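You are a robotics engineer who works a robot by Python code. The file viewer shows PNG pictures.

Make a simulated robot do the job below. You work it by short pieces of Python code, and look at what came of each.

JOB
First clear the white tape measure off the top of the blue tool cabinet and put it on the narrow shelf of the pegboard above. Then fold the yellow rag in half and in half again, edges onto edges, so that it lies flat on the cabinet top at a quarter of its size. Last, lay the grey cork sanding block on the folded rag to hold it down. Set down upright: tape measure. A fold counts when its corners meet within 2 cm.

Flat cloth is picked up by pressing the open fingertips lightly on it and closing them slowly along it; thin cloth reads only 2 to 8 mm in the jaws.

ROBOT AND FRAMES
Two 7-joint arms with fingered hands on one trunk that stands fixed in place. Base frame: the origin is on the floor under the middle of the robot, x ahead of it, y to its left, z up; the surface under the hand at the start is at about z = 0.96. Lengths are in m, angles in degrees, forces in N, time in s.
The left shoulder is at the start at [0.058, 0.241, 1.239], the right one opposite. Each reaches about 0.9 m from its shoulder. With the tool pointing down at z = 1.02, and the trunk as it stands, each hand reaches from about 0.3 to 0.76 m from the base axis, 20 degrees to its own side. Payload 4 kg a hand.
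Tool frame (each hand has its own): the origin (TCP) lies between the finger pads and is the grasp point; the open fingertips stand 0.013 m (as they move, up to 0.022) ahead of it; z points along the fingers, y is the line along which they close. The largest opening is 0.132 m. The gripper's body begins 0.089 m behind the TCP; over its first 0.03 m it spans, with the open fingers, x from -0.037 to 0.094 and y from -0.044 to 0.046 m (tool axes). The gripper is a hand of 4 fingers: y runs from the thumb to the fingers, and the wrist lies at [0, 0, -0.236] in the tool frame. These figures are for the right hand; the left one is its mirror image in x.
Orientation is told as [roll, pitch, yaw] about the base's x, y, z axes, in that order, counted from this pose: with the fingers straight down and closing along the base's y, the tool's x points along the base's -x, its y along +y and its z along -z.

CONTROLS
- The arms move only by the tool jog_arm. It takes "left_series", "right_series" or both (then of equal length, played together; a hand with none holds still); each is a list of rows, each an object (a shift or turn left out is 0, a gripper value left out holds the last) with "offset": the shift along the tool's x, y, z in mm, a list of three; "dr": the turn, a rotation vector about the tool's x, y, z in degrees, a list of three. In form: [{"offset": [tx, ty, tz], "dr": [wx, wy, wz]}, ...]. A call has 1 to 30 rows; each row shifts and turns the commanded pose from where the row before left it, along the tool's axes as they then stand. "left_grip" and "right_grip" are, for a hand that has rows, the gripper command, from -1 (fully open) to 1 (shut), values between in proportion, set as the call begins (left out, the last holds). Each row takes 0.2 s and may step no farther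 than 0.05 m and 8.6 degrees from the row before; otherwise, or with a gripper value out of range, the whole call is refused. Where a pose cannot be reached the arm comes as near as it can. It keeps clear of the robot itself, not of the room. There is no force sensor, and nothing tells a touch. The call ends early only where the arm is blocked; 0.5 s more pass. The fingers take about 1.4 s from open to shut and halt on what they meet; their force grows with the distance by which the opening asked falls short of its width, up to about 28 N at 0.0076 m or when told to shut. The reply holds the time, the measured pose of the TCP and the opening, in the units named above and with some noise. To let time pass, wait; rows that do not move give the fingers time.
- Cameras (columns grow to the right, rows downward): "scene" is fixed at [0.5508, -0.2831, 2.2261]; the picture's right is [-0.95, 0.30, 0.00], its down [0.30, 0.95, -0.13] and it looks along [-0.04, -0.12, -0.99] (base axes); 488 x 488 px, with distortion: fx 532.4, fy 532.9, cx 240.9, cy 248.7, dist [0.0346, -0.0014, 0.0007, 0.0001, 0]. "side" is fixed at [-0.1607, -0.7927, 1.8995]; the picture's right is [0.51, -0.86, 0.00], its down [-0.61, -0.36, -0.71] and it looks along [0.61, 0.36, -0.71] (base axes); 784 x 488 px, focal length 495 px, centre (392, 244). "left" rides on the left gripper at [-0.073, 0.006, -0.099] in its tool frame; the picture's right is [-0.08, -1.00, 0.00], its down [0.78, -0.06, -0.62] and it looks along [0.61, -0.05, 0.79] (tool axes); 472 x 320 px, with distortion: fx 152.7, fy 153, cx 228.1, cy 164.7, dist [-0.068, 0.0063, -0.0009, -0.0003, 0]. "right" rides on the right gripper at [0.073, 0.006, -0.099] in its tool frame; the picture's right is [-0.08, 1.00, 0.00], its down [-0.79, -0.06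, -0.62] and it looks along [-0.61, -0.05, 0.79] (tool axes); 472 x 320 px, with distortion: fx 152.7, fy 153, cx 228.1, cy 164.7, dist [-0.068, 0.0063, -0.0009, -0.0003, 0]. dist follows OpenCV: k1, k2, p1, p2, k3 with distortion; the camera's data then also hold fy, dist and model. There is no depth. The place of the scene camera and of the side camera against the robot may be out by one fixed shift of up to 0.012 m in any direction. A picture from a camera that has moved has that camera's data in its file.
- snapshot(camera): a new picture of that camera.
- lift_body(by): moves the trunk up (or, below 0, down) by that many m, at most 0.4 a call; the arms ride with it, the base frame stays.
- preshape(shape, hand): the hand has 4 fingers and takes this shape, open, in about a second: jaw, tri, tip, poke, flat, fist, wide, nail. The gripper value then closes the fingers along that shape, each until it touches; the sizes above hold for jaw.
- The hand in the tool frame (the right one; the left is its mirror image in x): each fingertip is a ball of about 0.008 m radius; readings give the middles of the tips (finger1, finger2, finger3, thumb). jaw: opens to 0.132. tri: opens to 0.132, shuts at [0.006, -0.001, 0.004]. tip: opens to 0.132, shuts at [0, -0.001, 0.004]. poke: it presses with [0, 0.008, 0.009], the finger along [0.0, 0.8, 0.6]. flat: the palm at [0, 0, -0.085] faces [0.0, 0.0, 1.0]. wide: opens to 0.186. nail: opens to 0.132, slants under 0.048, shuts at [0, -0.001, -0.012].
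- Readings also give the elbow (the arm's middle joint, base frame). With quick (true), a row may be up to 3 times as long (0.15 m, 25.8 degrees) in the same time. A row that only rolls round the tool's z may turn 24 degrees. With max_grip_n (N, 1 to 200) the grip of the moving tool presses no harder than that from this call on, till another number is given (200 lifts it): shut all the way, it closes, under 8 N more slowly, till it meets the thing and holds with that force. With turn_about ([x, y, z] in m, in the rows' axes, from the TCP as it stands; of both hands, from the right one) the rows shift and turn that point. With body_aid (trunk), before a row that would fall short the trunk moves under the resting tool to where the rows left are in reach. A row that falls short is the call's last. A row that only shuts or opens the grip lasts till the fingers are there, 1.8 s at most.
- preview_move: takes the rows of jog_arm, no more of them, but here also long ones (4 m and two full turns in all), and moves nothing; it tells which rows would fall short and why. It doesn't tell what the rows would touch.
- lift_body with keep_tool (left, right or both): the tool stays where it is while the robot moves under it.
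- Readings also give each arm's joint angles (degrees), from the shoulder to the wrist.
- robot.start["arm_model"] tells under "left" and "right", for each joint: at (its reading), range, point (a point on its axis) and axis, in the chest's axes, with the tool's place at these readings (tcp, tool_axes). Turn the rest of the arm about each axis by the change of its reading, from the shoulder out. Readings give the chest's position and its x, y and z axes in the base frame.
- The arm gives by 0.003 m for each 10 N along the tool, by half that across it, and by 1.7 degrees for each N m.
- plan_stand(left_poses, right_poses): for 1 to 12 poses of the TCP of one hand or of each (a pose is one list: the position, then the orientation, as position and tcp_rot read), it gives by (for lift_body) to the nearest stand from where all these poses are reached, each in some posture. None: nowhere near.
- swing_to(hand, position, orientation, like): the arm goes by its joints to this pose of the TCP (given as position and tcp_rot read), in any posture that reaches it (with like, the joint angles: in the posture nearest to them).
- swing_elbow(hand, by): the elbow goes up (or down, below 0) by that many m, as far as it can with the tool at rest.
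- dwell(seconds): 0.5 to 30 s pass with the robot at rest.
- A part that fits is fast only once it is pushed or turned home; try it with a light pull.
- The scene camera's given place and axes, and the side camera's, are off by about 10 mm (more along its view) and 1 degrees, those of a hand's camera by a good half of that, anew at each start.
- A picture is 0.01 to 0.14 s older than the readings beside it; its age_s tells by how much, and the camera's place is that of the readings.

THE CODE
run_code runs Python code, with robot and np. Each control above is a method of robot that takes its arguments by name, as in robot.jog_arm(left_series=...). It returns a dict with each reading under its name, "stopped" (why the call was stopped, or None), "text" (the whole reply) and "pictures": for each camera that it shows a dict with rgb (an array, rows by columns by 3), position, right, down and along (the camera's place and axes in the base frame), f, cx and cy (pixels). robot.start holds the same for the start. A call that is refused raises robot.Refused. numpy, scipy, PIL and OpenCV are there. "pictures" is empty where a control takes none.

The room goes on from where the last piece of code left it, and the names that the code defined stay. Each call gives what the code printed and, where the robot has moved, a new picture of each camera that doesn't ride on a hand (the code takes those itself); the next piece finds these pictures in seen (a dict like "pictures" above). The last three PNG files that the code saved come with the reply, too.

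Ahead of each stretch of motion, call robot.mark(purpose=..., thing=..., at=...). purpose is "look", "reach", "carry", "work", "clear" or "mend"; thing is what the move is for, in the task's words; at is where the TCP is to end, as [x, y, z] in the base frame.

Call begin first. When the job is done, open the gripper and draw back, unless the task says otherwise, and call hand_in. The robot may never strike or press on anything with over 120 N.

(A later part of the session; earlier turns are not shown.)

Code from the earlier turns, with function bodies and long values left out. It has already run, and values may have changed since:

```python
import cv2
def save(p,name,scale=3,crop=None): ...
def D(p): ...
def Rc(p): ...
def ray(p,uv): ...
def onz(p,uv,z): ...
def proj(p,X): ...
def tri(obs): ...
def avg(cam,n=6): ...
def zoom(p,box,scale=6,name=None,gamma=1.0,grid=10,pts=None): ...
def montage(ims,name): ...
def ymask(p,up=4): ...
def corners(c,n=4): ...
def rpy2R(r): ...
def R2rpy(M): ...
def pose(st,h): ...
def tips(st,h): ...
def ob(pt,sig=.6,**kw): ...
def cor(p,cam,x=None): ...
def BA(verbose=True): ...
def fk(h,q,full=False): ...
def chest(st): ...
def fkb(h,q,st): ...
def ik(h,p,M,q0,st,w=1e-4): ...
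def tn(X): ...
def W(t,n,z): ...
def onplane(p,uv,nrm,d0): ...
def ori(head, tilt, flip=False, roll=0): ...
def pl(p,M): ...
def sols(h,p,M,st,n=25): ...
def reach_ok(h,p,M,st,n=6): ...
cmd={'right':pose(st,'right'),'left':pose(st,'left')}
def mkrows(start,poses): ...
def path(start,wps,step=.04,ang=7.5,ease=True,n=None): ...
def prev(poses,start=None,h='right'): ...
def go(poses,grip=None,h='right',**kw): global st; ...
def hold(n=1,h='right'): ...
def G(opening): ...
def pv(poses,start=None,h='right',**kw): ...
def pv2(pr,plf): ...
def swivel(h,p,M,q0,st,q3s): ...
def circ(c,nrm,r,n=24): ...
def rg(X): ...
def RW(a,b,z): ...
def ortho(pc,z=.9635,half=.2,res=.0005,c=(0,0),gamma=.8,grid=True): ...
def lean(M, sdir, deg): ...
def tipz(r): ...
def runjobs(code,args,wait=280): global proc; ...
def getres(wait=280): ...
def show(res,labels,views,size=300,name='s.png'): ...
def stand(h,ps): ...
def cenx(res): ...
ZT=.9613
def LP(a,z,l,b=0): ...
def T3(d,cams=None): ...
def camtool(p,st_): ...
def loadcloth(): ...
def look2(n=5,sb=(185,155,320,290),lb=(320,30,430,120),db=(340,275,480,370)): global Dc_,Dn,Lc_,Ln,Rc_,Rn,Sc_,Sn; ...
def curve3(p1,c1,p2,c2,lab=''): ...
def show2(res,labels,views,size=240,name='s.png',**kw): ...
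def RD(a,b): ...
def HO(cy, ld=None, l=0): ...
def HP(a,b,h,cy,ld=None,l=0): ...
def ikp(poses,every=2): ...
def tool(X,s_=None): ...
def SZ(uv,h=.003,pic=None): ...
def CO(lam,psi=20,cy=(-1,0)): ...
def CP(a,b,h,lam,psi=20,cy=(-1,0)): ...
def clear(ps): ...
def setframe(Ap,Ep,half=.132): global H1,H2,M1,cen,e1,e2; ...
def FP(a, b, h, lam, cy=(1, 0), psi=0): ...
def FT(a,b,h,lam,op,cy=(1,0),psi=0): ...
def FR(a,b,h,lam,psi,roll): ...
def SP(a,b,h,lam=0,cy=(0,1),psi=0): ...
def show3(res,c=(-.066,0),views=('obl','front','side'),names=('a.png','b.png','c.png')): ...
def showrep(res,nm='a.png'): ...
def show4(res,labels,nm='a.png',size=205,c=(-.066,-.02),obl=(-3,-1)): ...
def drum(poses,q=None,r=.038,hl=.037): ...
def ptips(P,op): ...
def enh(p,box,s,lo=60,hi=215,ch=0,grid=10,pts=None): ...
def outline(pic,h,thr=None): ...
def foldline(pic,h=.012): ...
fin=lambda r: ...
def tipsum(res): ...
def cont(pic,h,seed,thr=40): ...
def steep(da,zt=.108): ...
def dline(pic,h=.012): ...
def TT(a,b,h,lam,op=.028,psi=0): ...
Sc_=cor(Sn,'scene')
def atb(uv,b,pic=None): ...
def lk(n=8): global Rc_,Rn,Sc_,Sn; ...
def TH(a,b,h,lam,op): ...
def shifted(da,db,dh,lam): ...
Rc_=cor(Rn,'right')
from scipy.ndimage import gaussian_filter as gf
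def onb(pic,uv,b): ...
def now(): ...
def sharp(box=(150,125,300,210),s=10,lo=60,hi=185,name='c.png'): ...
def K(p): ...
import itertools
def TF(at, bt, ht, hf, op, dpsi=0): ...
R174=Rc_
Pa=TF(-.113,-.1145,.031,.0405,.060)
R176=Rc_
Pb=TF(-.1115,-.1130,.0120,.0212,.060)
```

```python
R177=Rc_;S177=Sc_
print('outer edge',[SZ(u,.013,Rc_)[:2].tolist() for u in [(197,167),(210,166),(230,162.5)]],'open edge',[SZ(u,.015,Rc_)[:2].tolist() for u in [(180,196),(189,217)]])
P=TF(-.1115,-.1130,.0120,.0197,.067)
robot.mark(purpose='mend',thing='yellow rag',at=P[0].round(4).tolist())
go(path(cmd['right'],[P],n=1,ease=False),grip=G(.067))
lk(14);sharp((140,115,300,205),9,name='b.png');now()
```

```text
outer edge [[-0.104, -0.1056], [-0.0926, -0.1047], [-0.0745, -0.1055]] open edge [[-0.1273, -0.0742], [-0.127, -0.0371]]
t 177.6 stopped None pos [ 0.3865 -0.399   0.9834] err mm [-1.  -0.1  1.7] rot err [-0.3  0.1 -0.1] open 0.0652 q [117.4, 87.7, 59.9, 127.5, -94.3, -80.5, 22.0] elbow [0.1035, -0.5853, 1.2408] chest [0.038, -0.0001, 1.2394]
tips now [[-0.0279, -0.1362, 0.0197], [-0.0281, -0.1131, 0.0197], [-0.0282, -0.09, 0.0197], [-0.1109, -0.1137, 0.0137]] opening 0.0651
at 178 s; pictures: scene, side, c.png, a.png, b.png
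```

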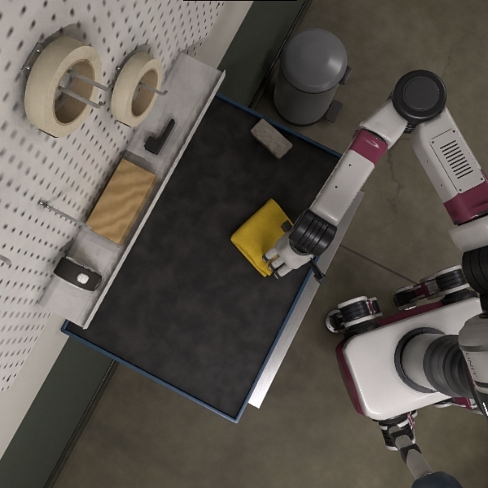

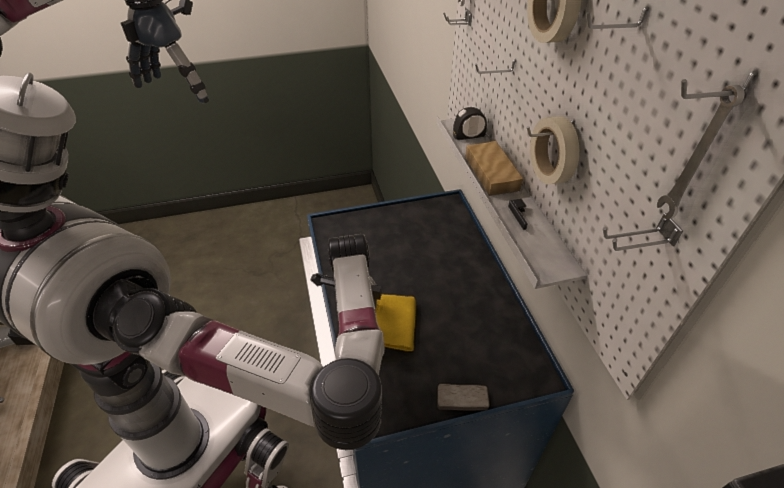

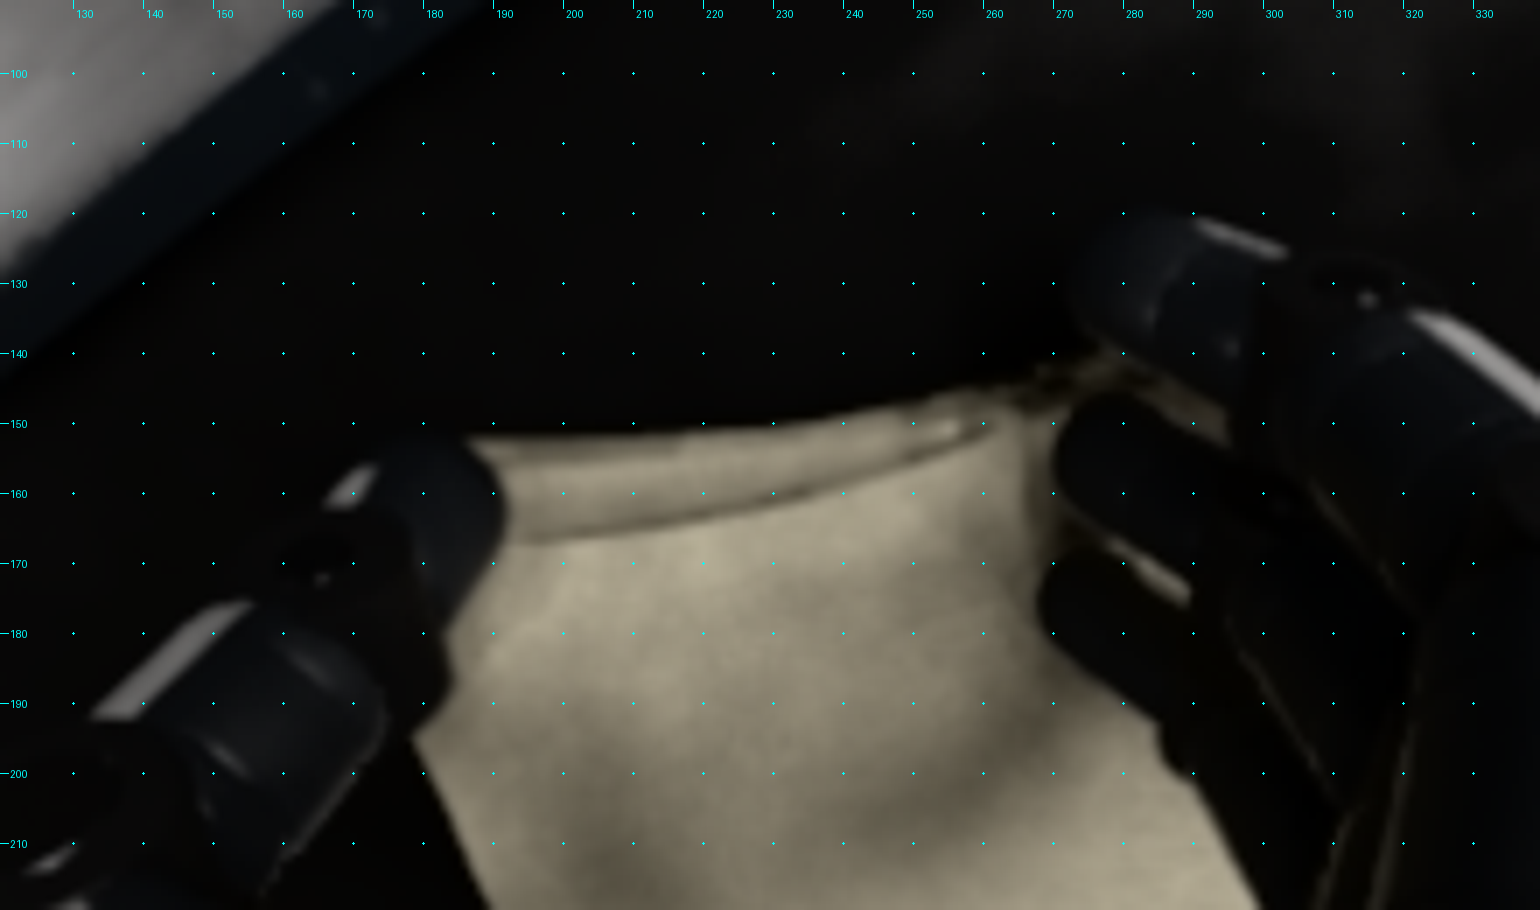

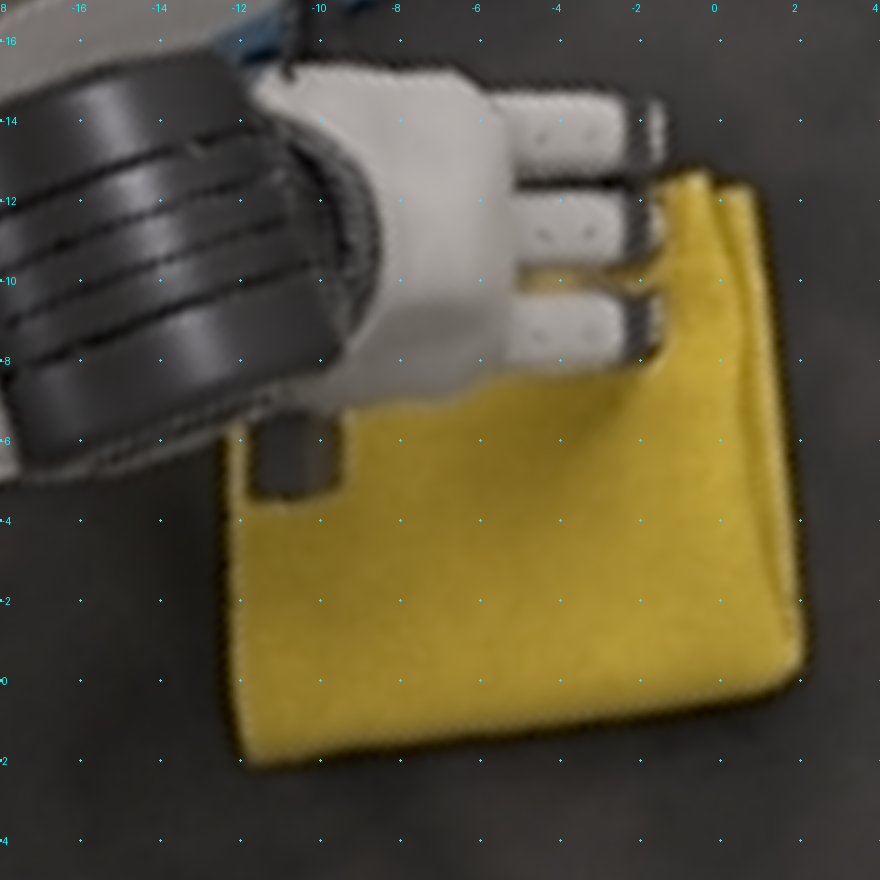

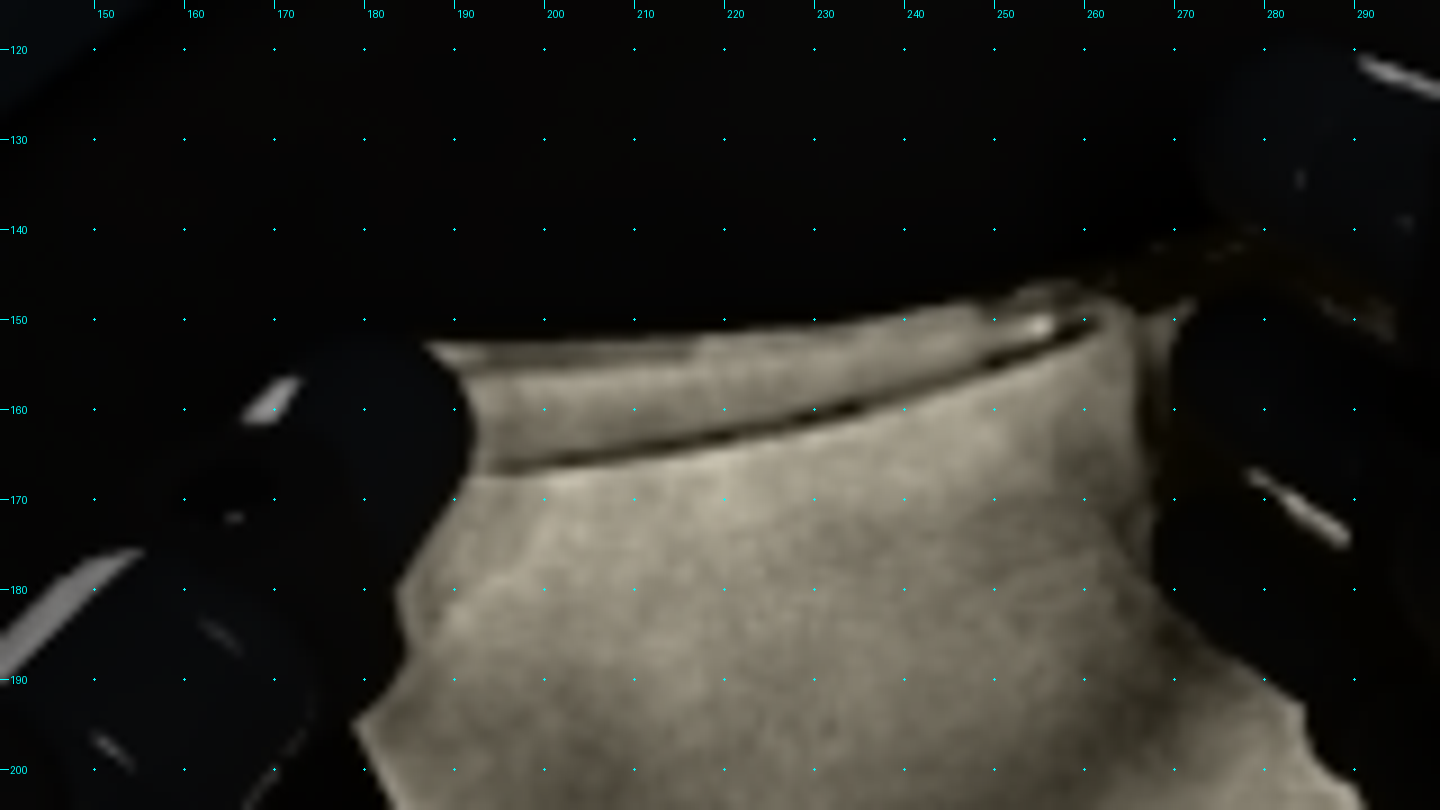

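```python
R178=Rc_;S178=Sc_
print('outer edge',[SZ(u,.013,Rc_)[:2].tolist() for u in [(195,167.5),(210,165.5),(230,161.5)]],'open edge',[SZ(u,.015,Rc_)[:2].tolist() for u in [(179,195.5),(189,217)]])
print('lower edge 177',[SZ(u,.004,R177)[:2].tolist() for u in [(192,151.7),(210,151.3),(230,150)]])
print('lower edge 178',[SZ(u,.004,R178)[:2].tolist() for u in [(190,152.7),(210,152.3),(230,150.8)]])
S178=cor(avg('scene',16),'scene')
def prof(pc,b,h=.008,a0=-.03,a1=.03,w=.008):
    aa=np.arange(a0,a1,.0005);out=[]
    for bb in np.linspace(b-w,b+w,9):
        X=np.array([RW(x,bb,ZT+h) for x in aa]);uv=proj(pc,X).astype(np.float32)
        out.append(cv2.remap(np.asarray(pc['rgb'],np.float32)[...,0],uv[None,:,0],uv[None,:,1],cv2.INTER_CUBIC)[0])
    return aa,np.mean(out,0)
for nm,S in [('177',S177),('178',S178)]:
    for b in (-.112,-.09,-.06):
        aa,v=prof(S,b);d=np.gradient(gf(v,1.5));e=aa[np.argmin(d)]
        m=(aa<e-.004)&(aa>e-.016);print(nm,b,'outer silhouette',e.round(4),'groove',aa[m][np.argmin(v[m])].round(4))
montage([ortho(S177,z=.972,half=.04,res=.0001,c=(-.005,-.095)),ortho(S178,z=.972,half=.04,res=.0001,c=(-.005,-.095))],'a.png')
```

```text
outer edge [[-0.1026, -0.1063], [-0.0893, -0.1065], [-0.0714, -0.1082]] open edge [[-0.1251, -0.0754], [-0.1241, -0.0373]]
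lower edge 177 [[-0.1065, -0.1164], [-0.0908, -0.1142], [-0.0727, -0.1127]]
lower edge 178 [[-0.1056, -0.1165], [-0.0881, -0.1143], [-0.07, -0.1134]]
177 -0.112 outer silhouette 0.005 groove -0.0035
177 -0.09 outer silhouette 0.0085 groove 0.002
177 -0.06 outer silhouette 0.012 groove 0.0045
178 -0.112 outer silhouette 0.009 groove 0.0015
178 -0.09 outer silhouette 0.012 groove 0.0065
178 -0.06 outer silhouette 0.0155 groove 0.0075
at 178 s; pictures: a.png
```

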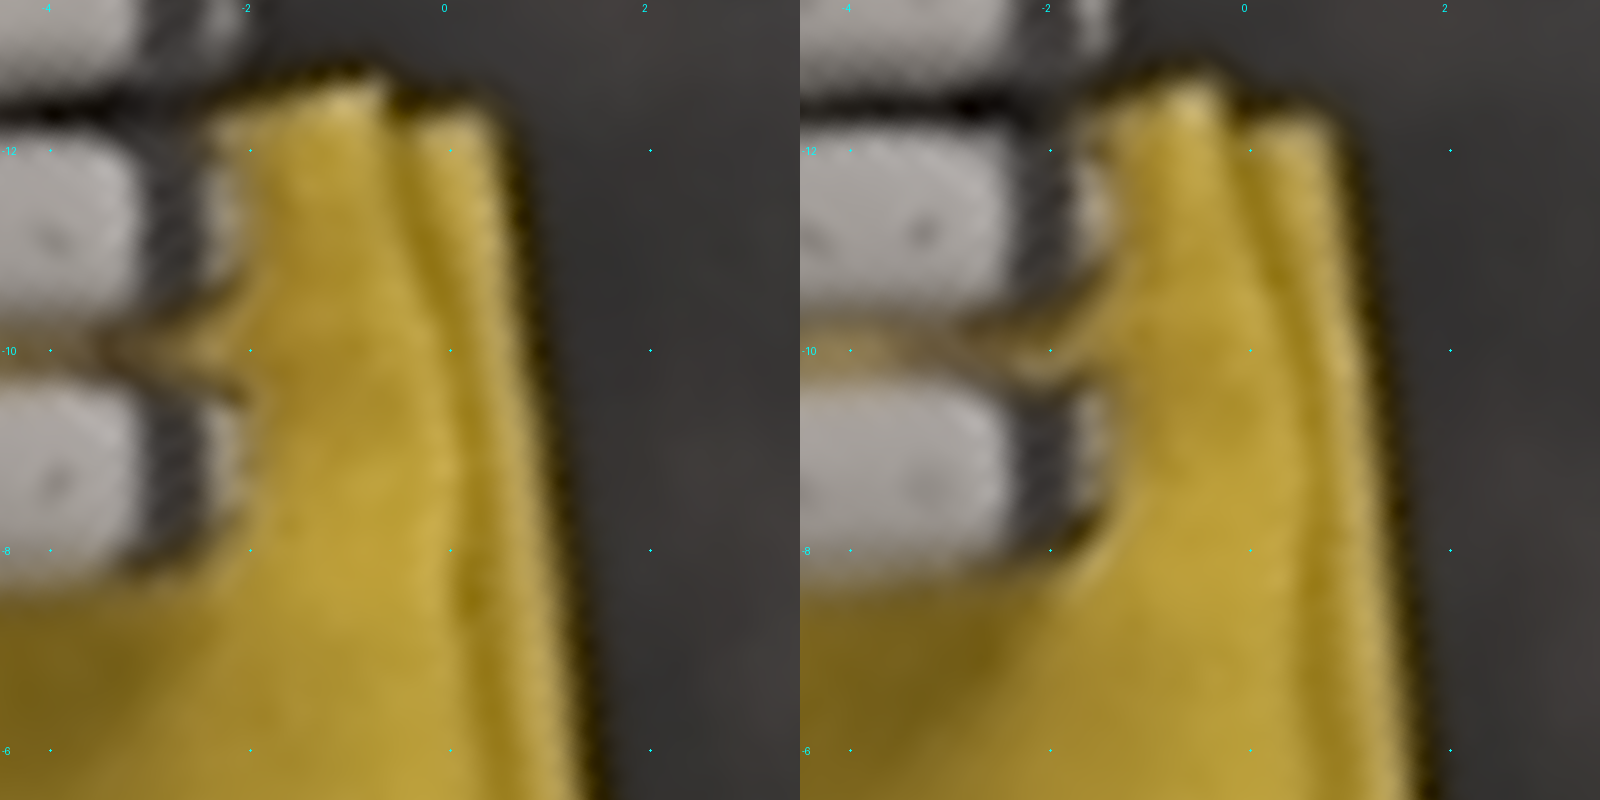

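```python
P=TF(-.1115,-.1130,.0103,.0200,.074)
robot.mark(purpose='mend',thing='yellow rag',at=P[0].round(4).tolist())
go(path(cmd['right'],[P],n=1,ease=False),grip=G(.074))
lk(14);sharp((140,115,300,205),9,name='b.png');now()
R179=Rc_;S179=cor(avg('scene',12),'scene')
for b in (-.112,-.09,-.06):
    aa,v=prof(S179,b);d=np.gradient(gf(v,1.5));e=aa[np.argmin(d)]
    m=(aa<e-.003)&(aa>e-.016);print(b,'outer silhouette',e.round(4),'groove',aa[m][np.argmin(v[m])].round(4))
```

```text
t 178.3 stopped None pos [ 0.391  -0.3978  0.9817] err mm [0.3 0.1 0.7] rot err [-0.3  0.3 -0.1] open 0.0757 q [117.3, 87.4, 59.8, 127.2, -94.5, -79.8, 22.0] elbow [0.1018, -0.5811, 1.2414] chest [0.0383, 0.0, 1.2394]
tips now [[-0.0207, -0.1359, 0.0207], [-0.0186, -0.1132, 0.0207], [-0.0187, -0.0901, 0.0207], [-0.1131, -0.1133, 0.0117]] opening 0.077
-0.112 outer silhouette 0.0085 groove -0.007
-0.09 outer silhouette 0.012 groove 0.0075
-0.06 outer silhouette 0.0155 groove 0.008
at 178 s; pictures: scene, side, c.png, a.png, b.png
```

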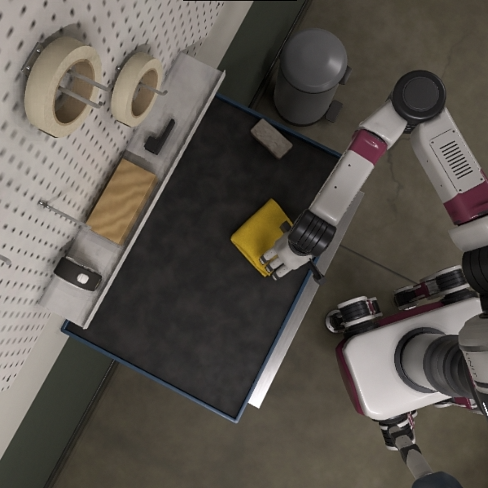

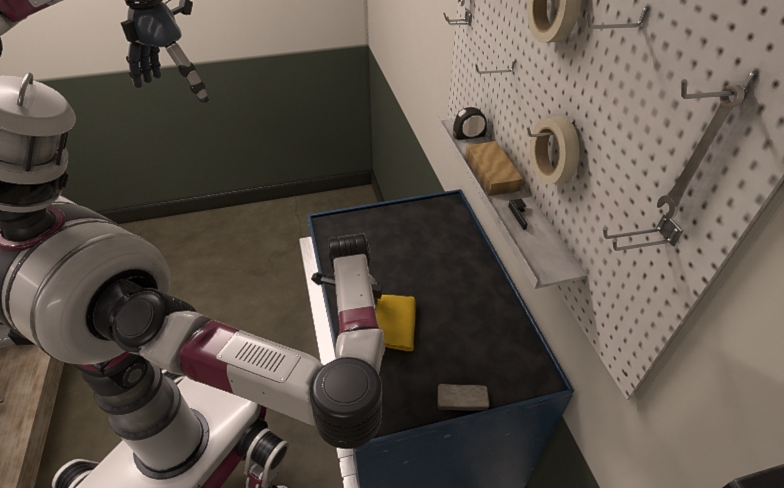

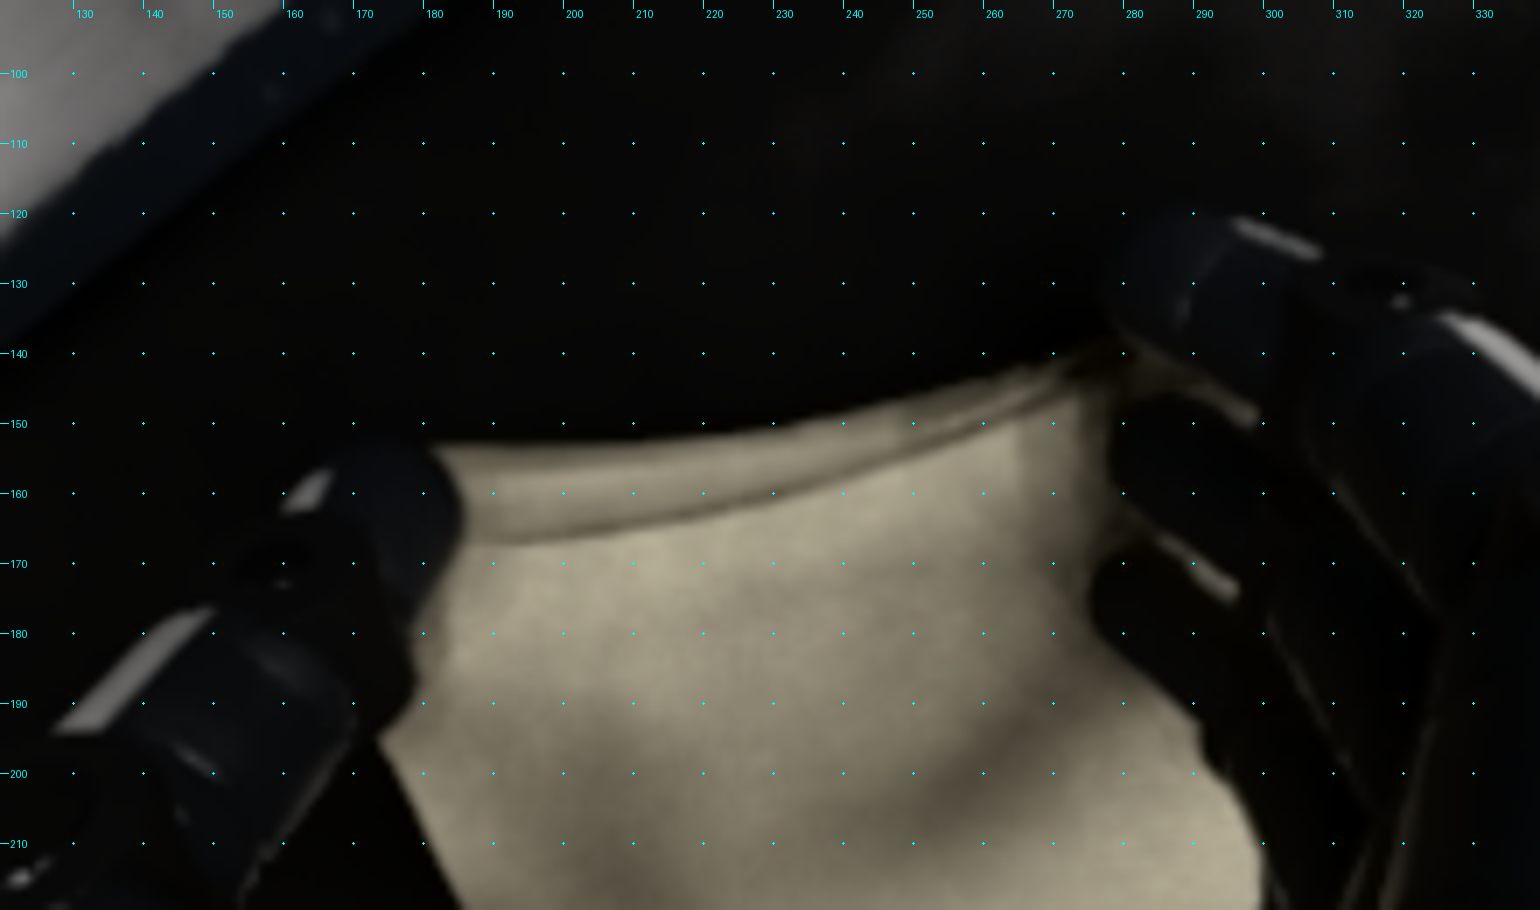

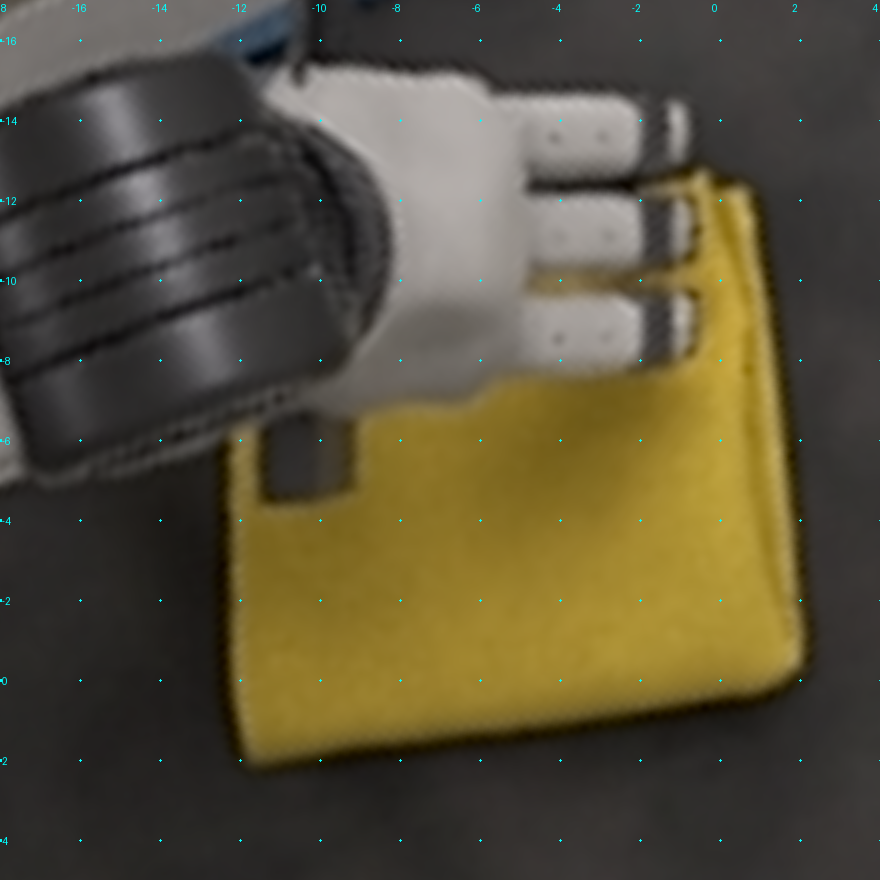

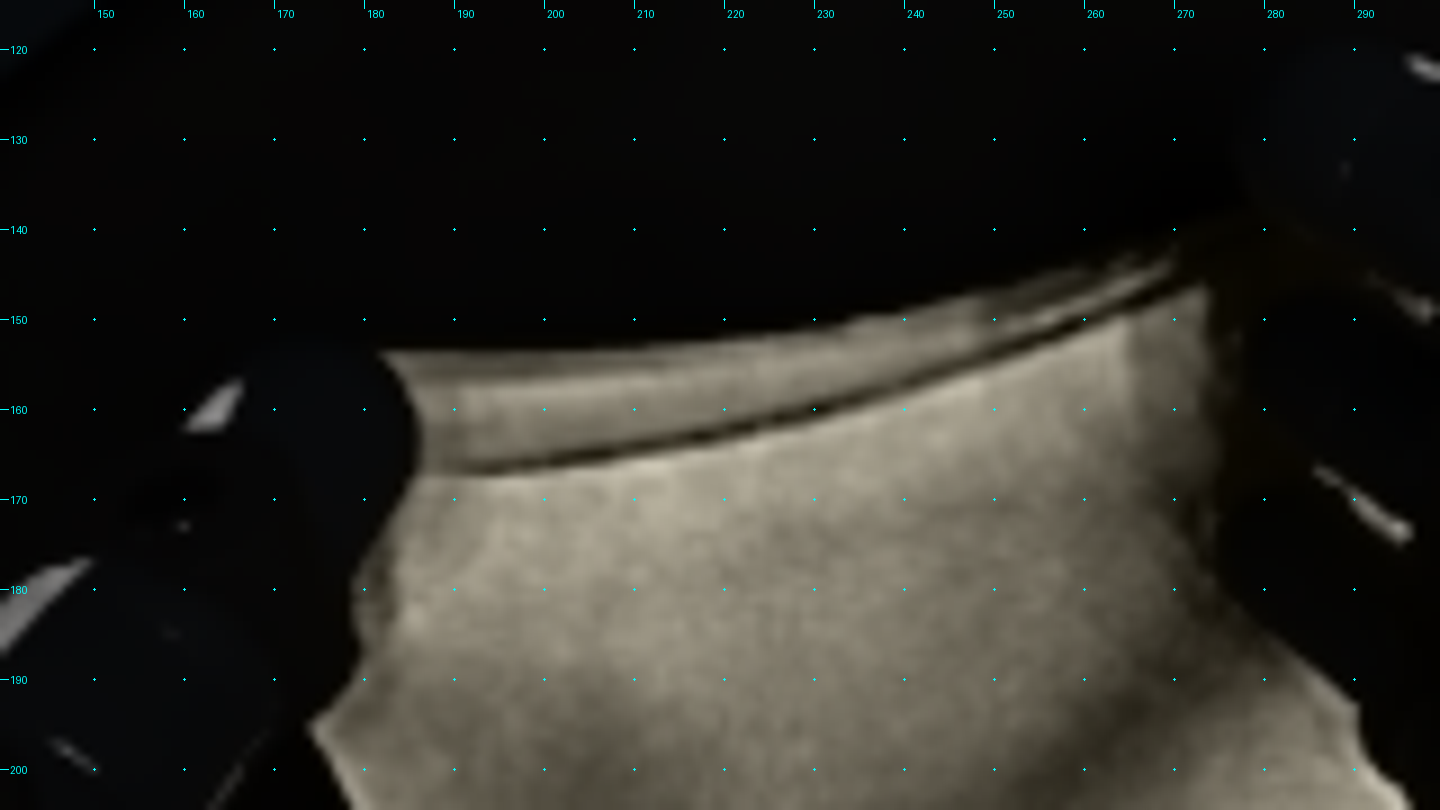

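```python
p,M=cmd['right']
P2=FP(-.064,-.094,.058,3.0,(1,0))
robot.mark(purpose='clear',thing='yellow rag',at=P2[0].round(4).tolist())
go(path(cmd['right'],[(p+[0,0,.022],M),P2],n=5))
lk(20);sharp((150,100,210,150),20,name='b.png');now()
```

```text
t 179.8 stopped None pos [ 0.3975 -0.4148  1.0181] err mm [-1.2  0.4 -1.2] rot err [-0.1  0.3 -0. ] open 0.0731 q [120.9, 85.3, 62.4, 122.0, -88.2, -87.3, 18.3] elbow [0.1136, -0.583, 1.2525] chest [0.0384, -0.0004, 1.2393]
tips now [[-0.0192, -0.1176, 0.0557], [-0.0184, -0.0942, 0.0557], [-0.0185, -0.0711, 0.0547], [-0.1098, -0.0944, 0.0527]] opening 0.0734
at 180 s; pictures: scene, side, c.png, a.png, b.png
```

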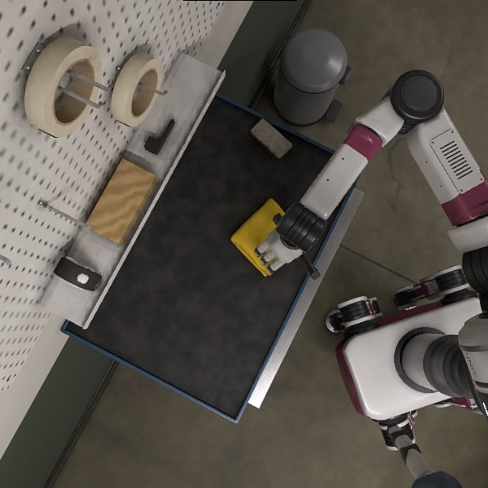

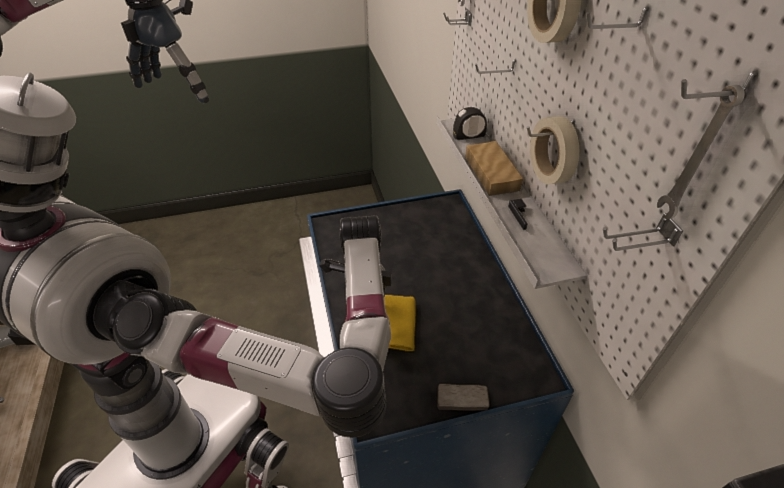

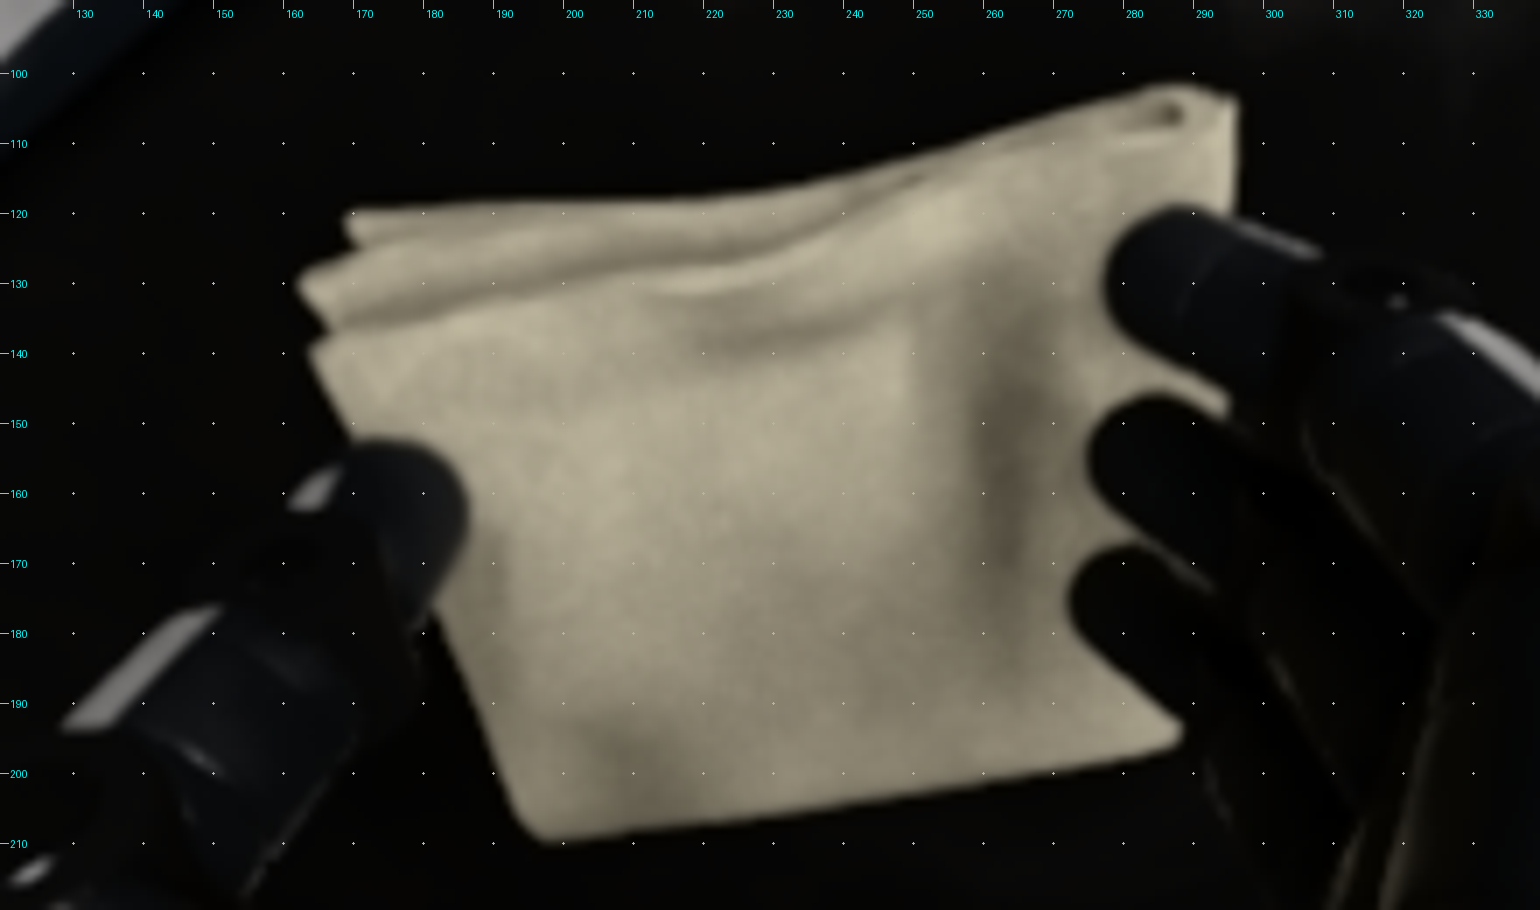

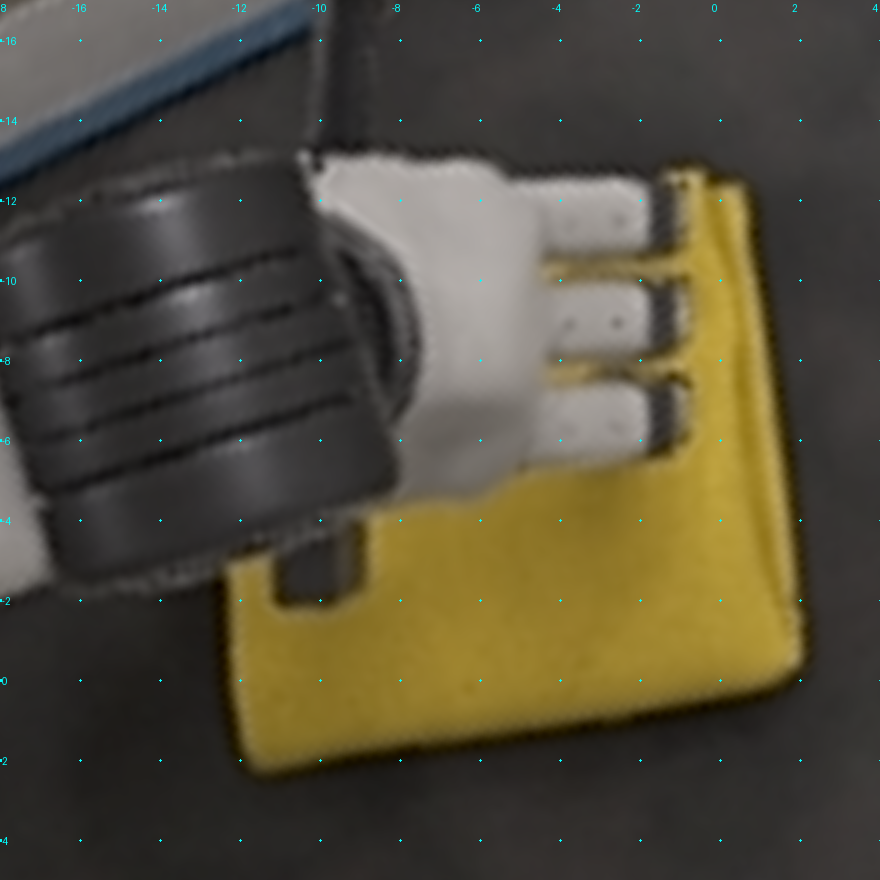

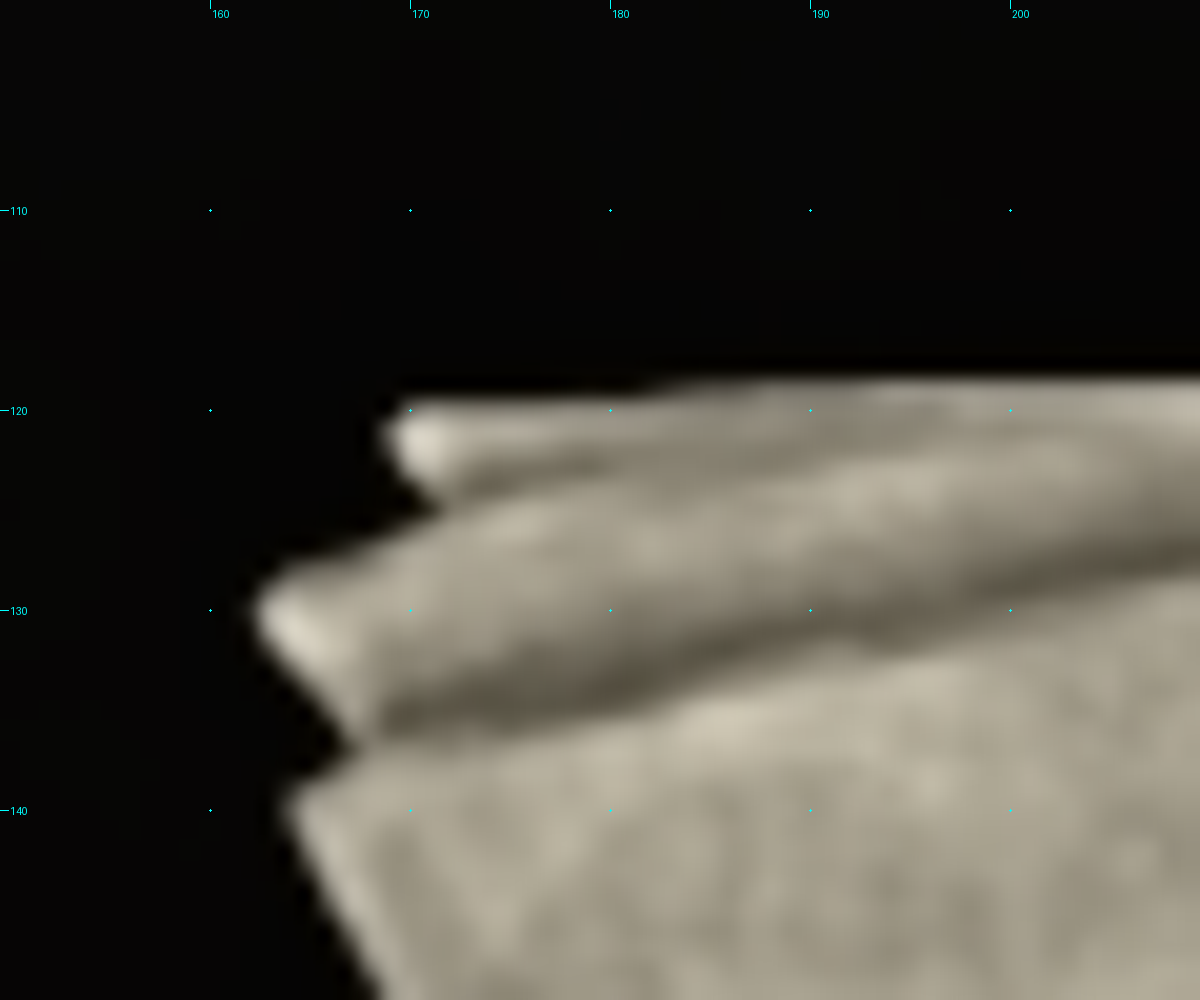

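```python
R180=Rc_
KK=dict(B=((169.3,120.7),.006),C=((162.6,129.8),.010),E=((164.1,139.7),.014))
XK={k:SZ(u,h,Rc_) for k,(u,h) in KK.items()};print(XK)
for a_,b_ in itertools.combinations('BCE',2):print(a_,b_,np.linalg.norm(XK[a_]-XK[b_]).round(4),np.linalg.norm((XK[a_]-XK[b_])[:2]).round(4))
print('outer edge',[SZ(u,.014,Rc_)[:2].tolist() for u in [(172,137),(180,135.5),(190,132.5),(245,119),(255,114)]])
print('inner edge',[SZ(u,.010,Rc_)[:2].tolist() for u in [(172,125),(180,123.5),(190,122.5)]])
print('lower edge',[SZ(u,.006,Rc_)[:2].tolist() for u in [(174,120.7),(180,120.5),(190,120)]])
Pa=TF(-.1155,-.1165,.030,.0392,.052,-5);Pb=TF(-.1155,-.1165,.0103,.0195,.052,-5)
print(ptips(Pb,.052));print(pv([Pa,Pb]))
```

```text
{'B': array([-0.1244, -0.1156,  0.006 ]), 'C': array([-0.1325, -0.1084,  0.01  ]), 'E': array([-0.1328, -0.0992,  0.014 ])}
B C 0.0116 0.0108
B E 0.0201 0.0184
C E 0.01 0.0092
outer edge [[-0.1238, -0.1013], [-0.1153, -0.102], [-0.1045, -0.1042], [-0.0489, -0.113], [-0.0393, -0.1171]]
inner edge [[-0.1216, -0.1124], [-0.1132, -0.1131], [-0.1031, -0.113]]
lower edge [[-0.1197, -0.1151], [-0.1136, -0.1146], [-0.1035, -0.1141]]
[[-0.0494 -0.1454  0.0195]
 [-0.0474 -0.1225  0.0195]
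 [-0.0454 -0.0995  0.0195]
 [-0.1145 -0.1166  0.0104]]
every row is in reach
at 180 s; pictures: scene, side
```

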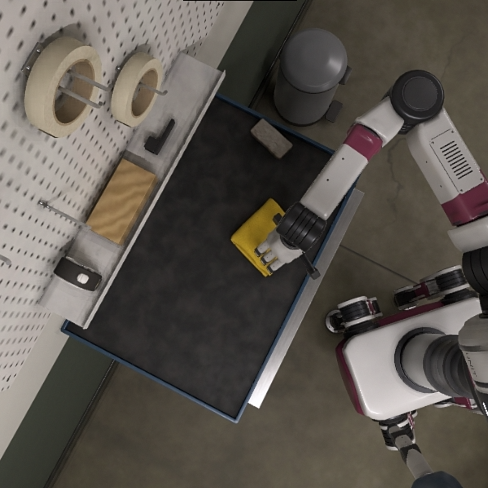

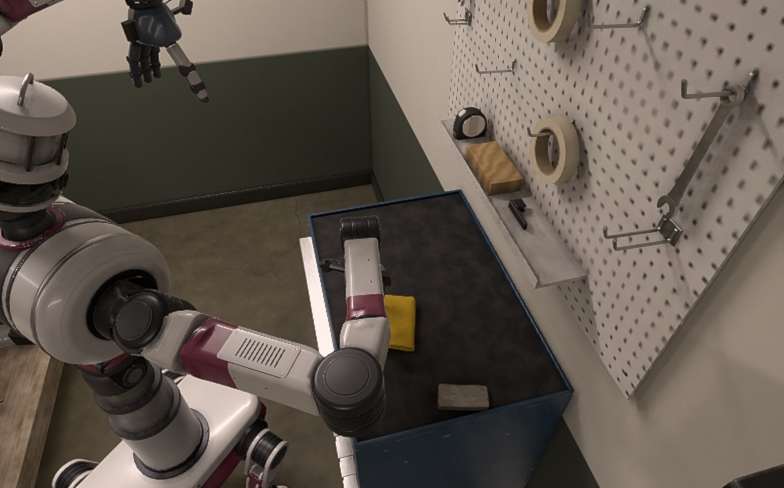

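```python
Pa=TF(-.1150,-.1170,.028,.0372,.060,-5);Pb=TF(-.1150,-.1170,.0103,.0195,.060,-5)
robot.mark(purpose='mend',thing='yellow rag',at=Pb[0].round(4).tolist())
go(path(cmd['right'],[Pa,Pb],n=7),grip=G(.060))
lk(14);sharp((140,115,300,205),9,name='b.png');now()
R181=Rc_;S181=cor(avg('scene',12),'scene')
```

```text
t 181.6 stopped None pos [ 0.3771 -0.393   0.982 ] err mm [-1.1  1.2  1.3] rot err [-0.1  0.1  0.1] open 0.0601 q [118.3, 90.1, 59.0, 129.7, -95.0, -79.5, 17.0] elbow [0.0883, -0.5837, 1.2357] chest [0.0381, -0.0002, 1.2394]
tips now [[-0.0413, -0.1468, 0.0197], [-0.0383, -0.1238, 0.0197], [-0.0371, -0.1013, 0.0197], [-0.1151, -0.1171, 0.0117]] opening 0.0595
at 182 s; pictures: scene, side, c.png, a.png, b.png
```

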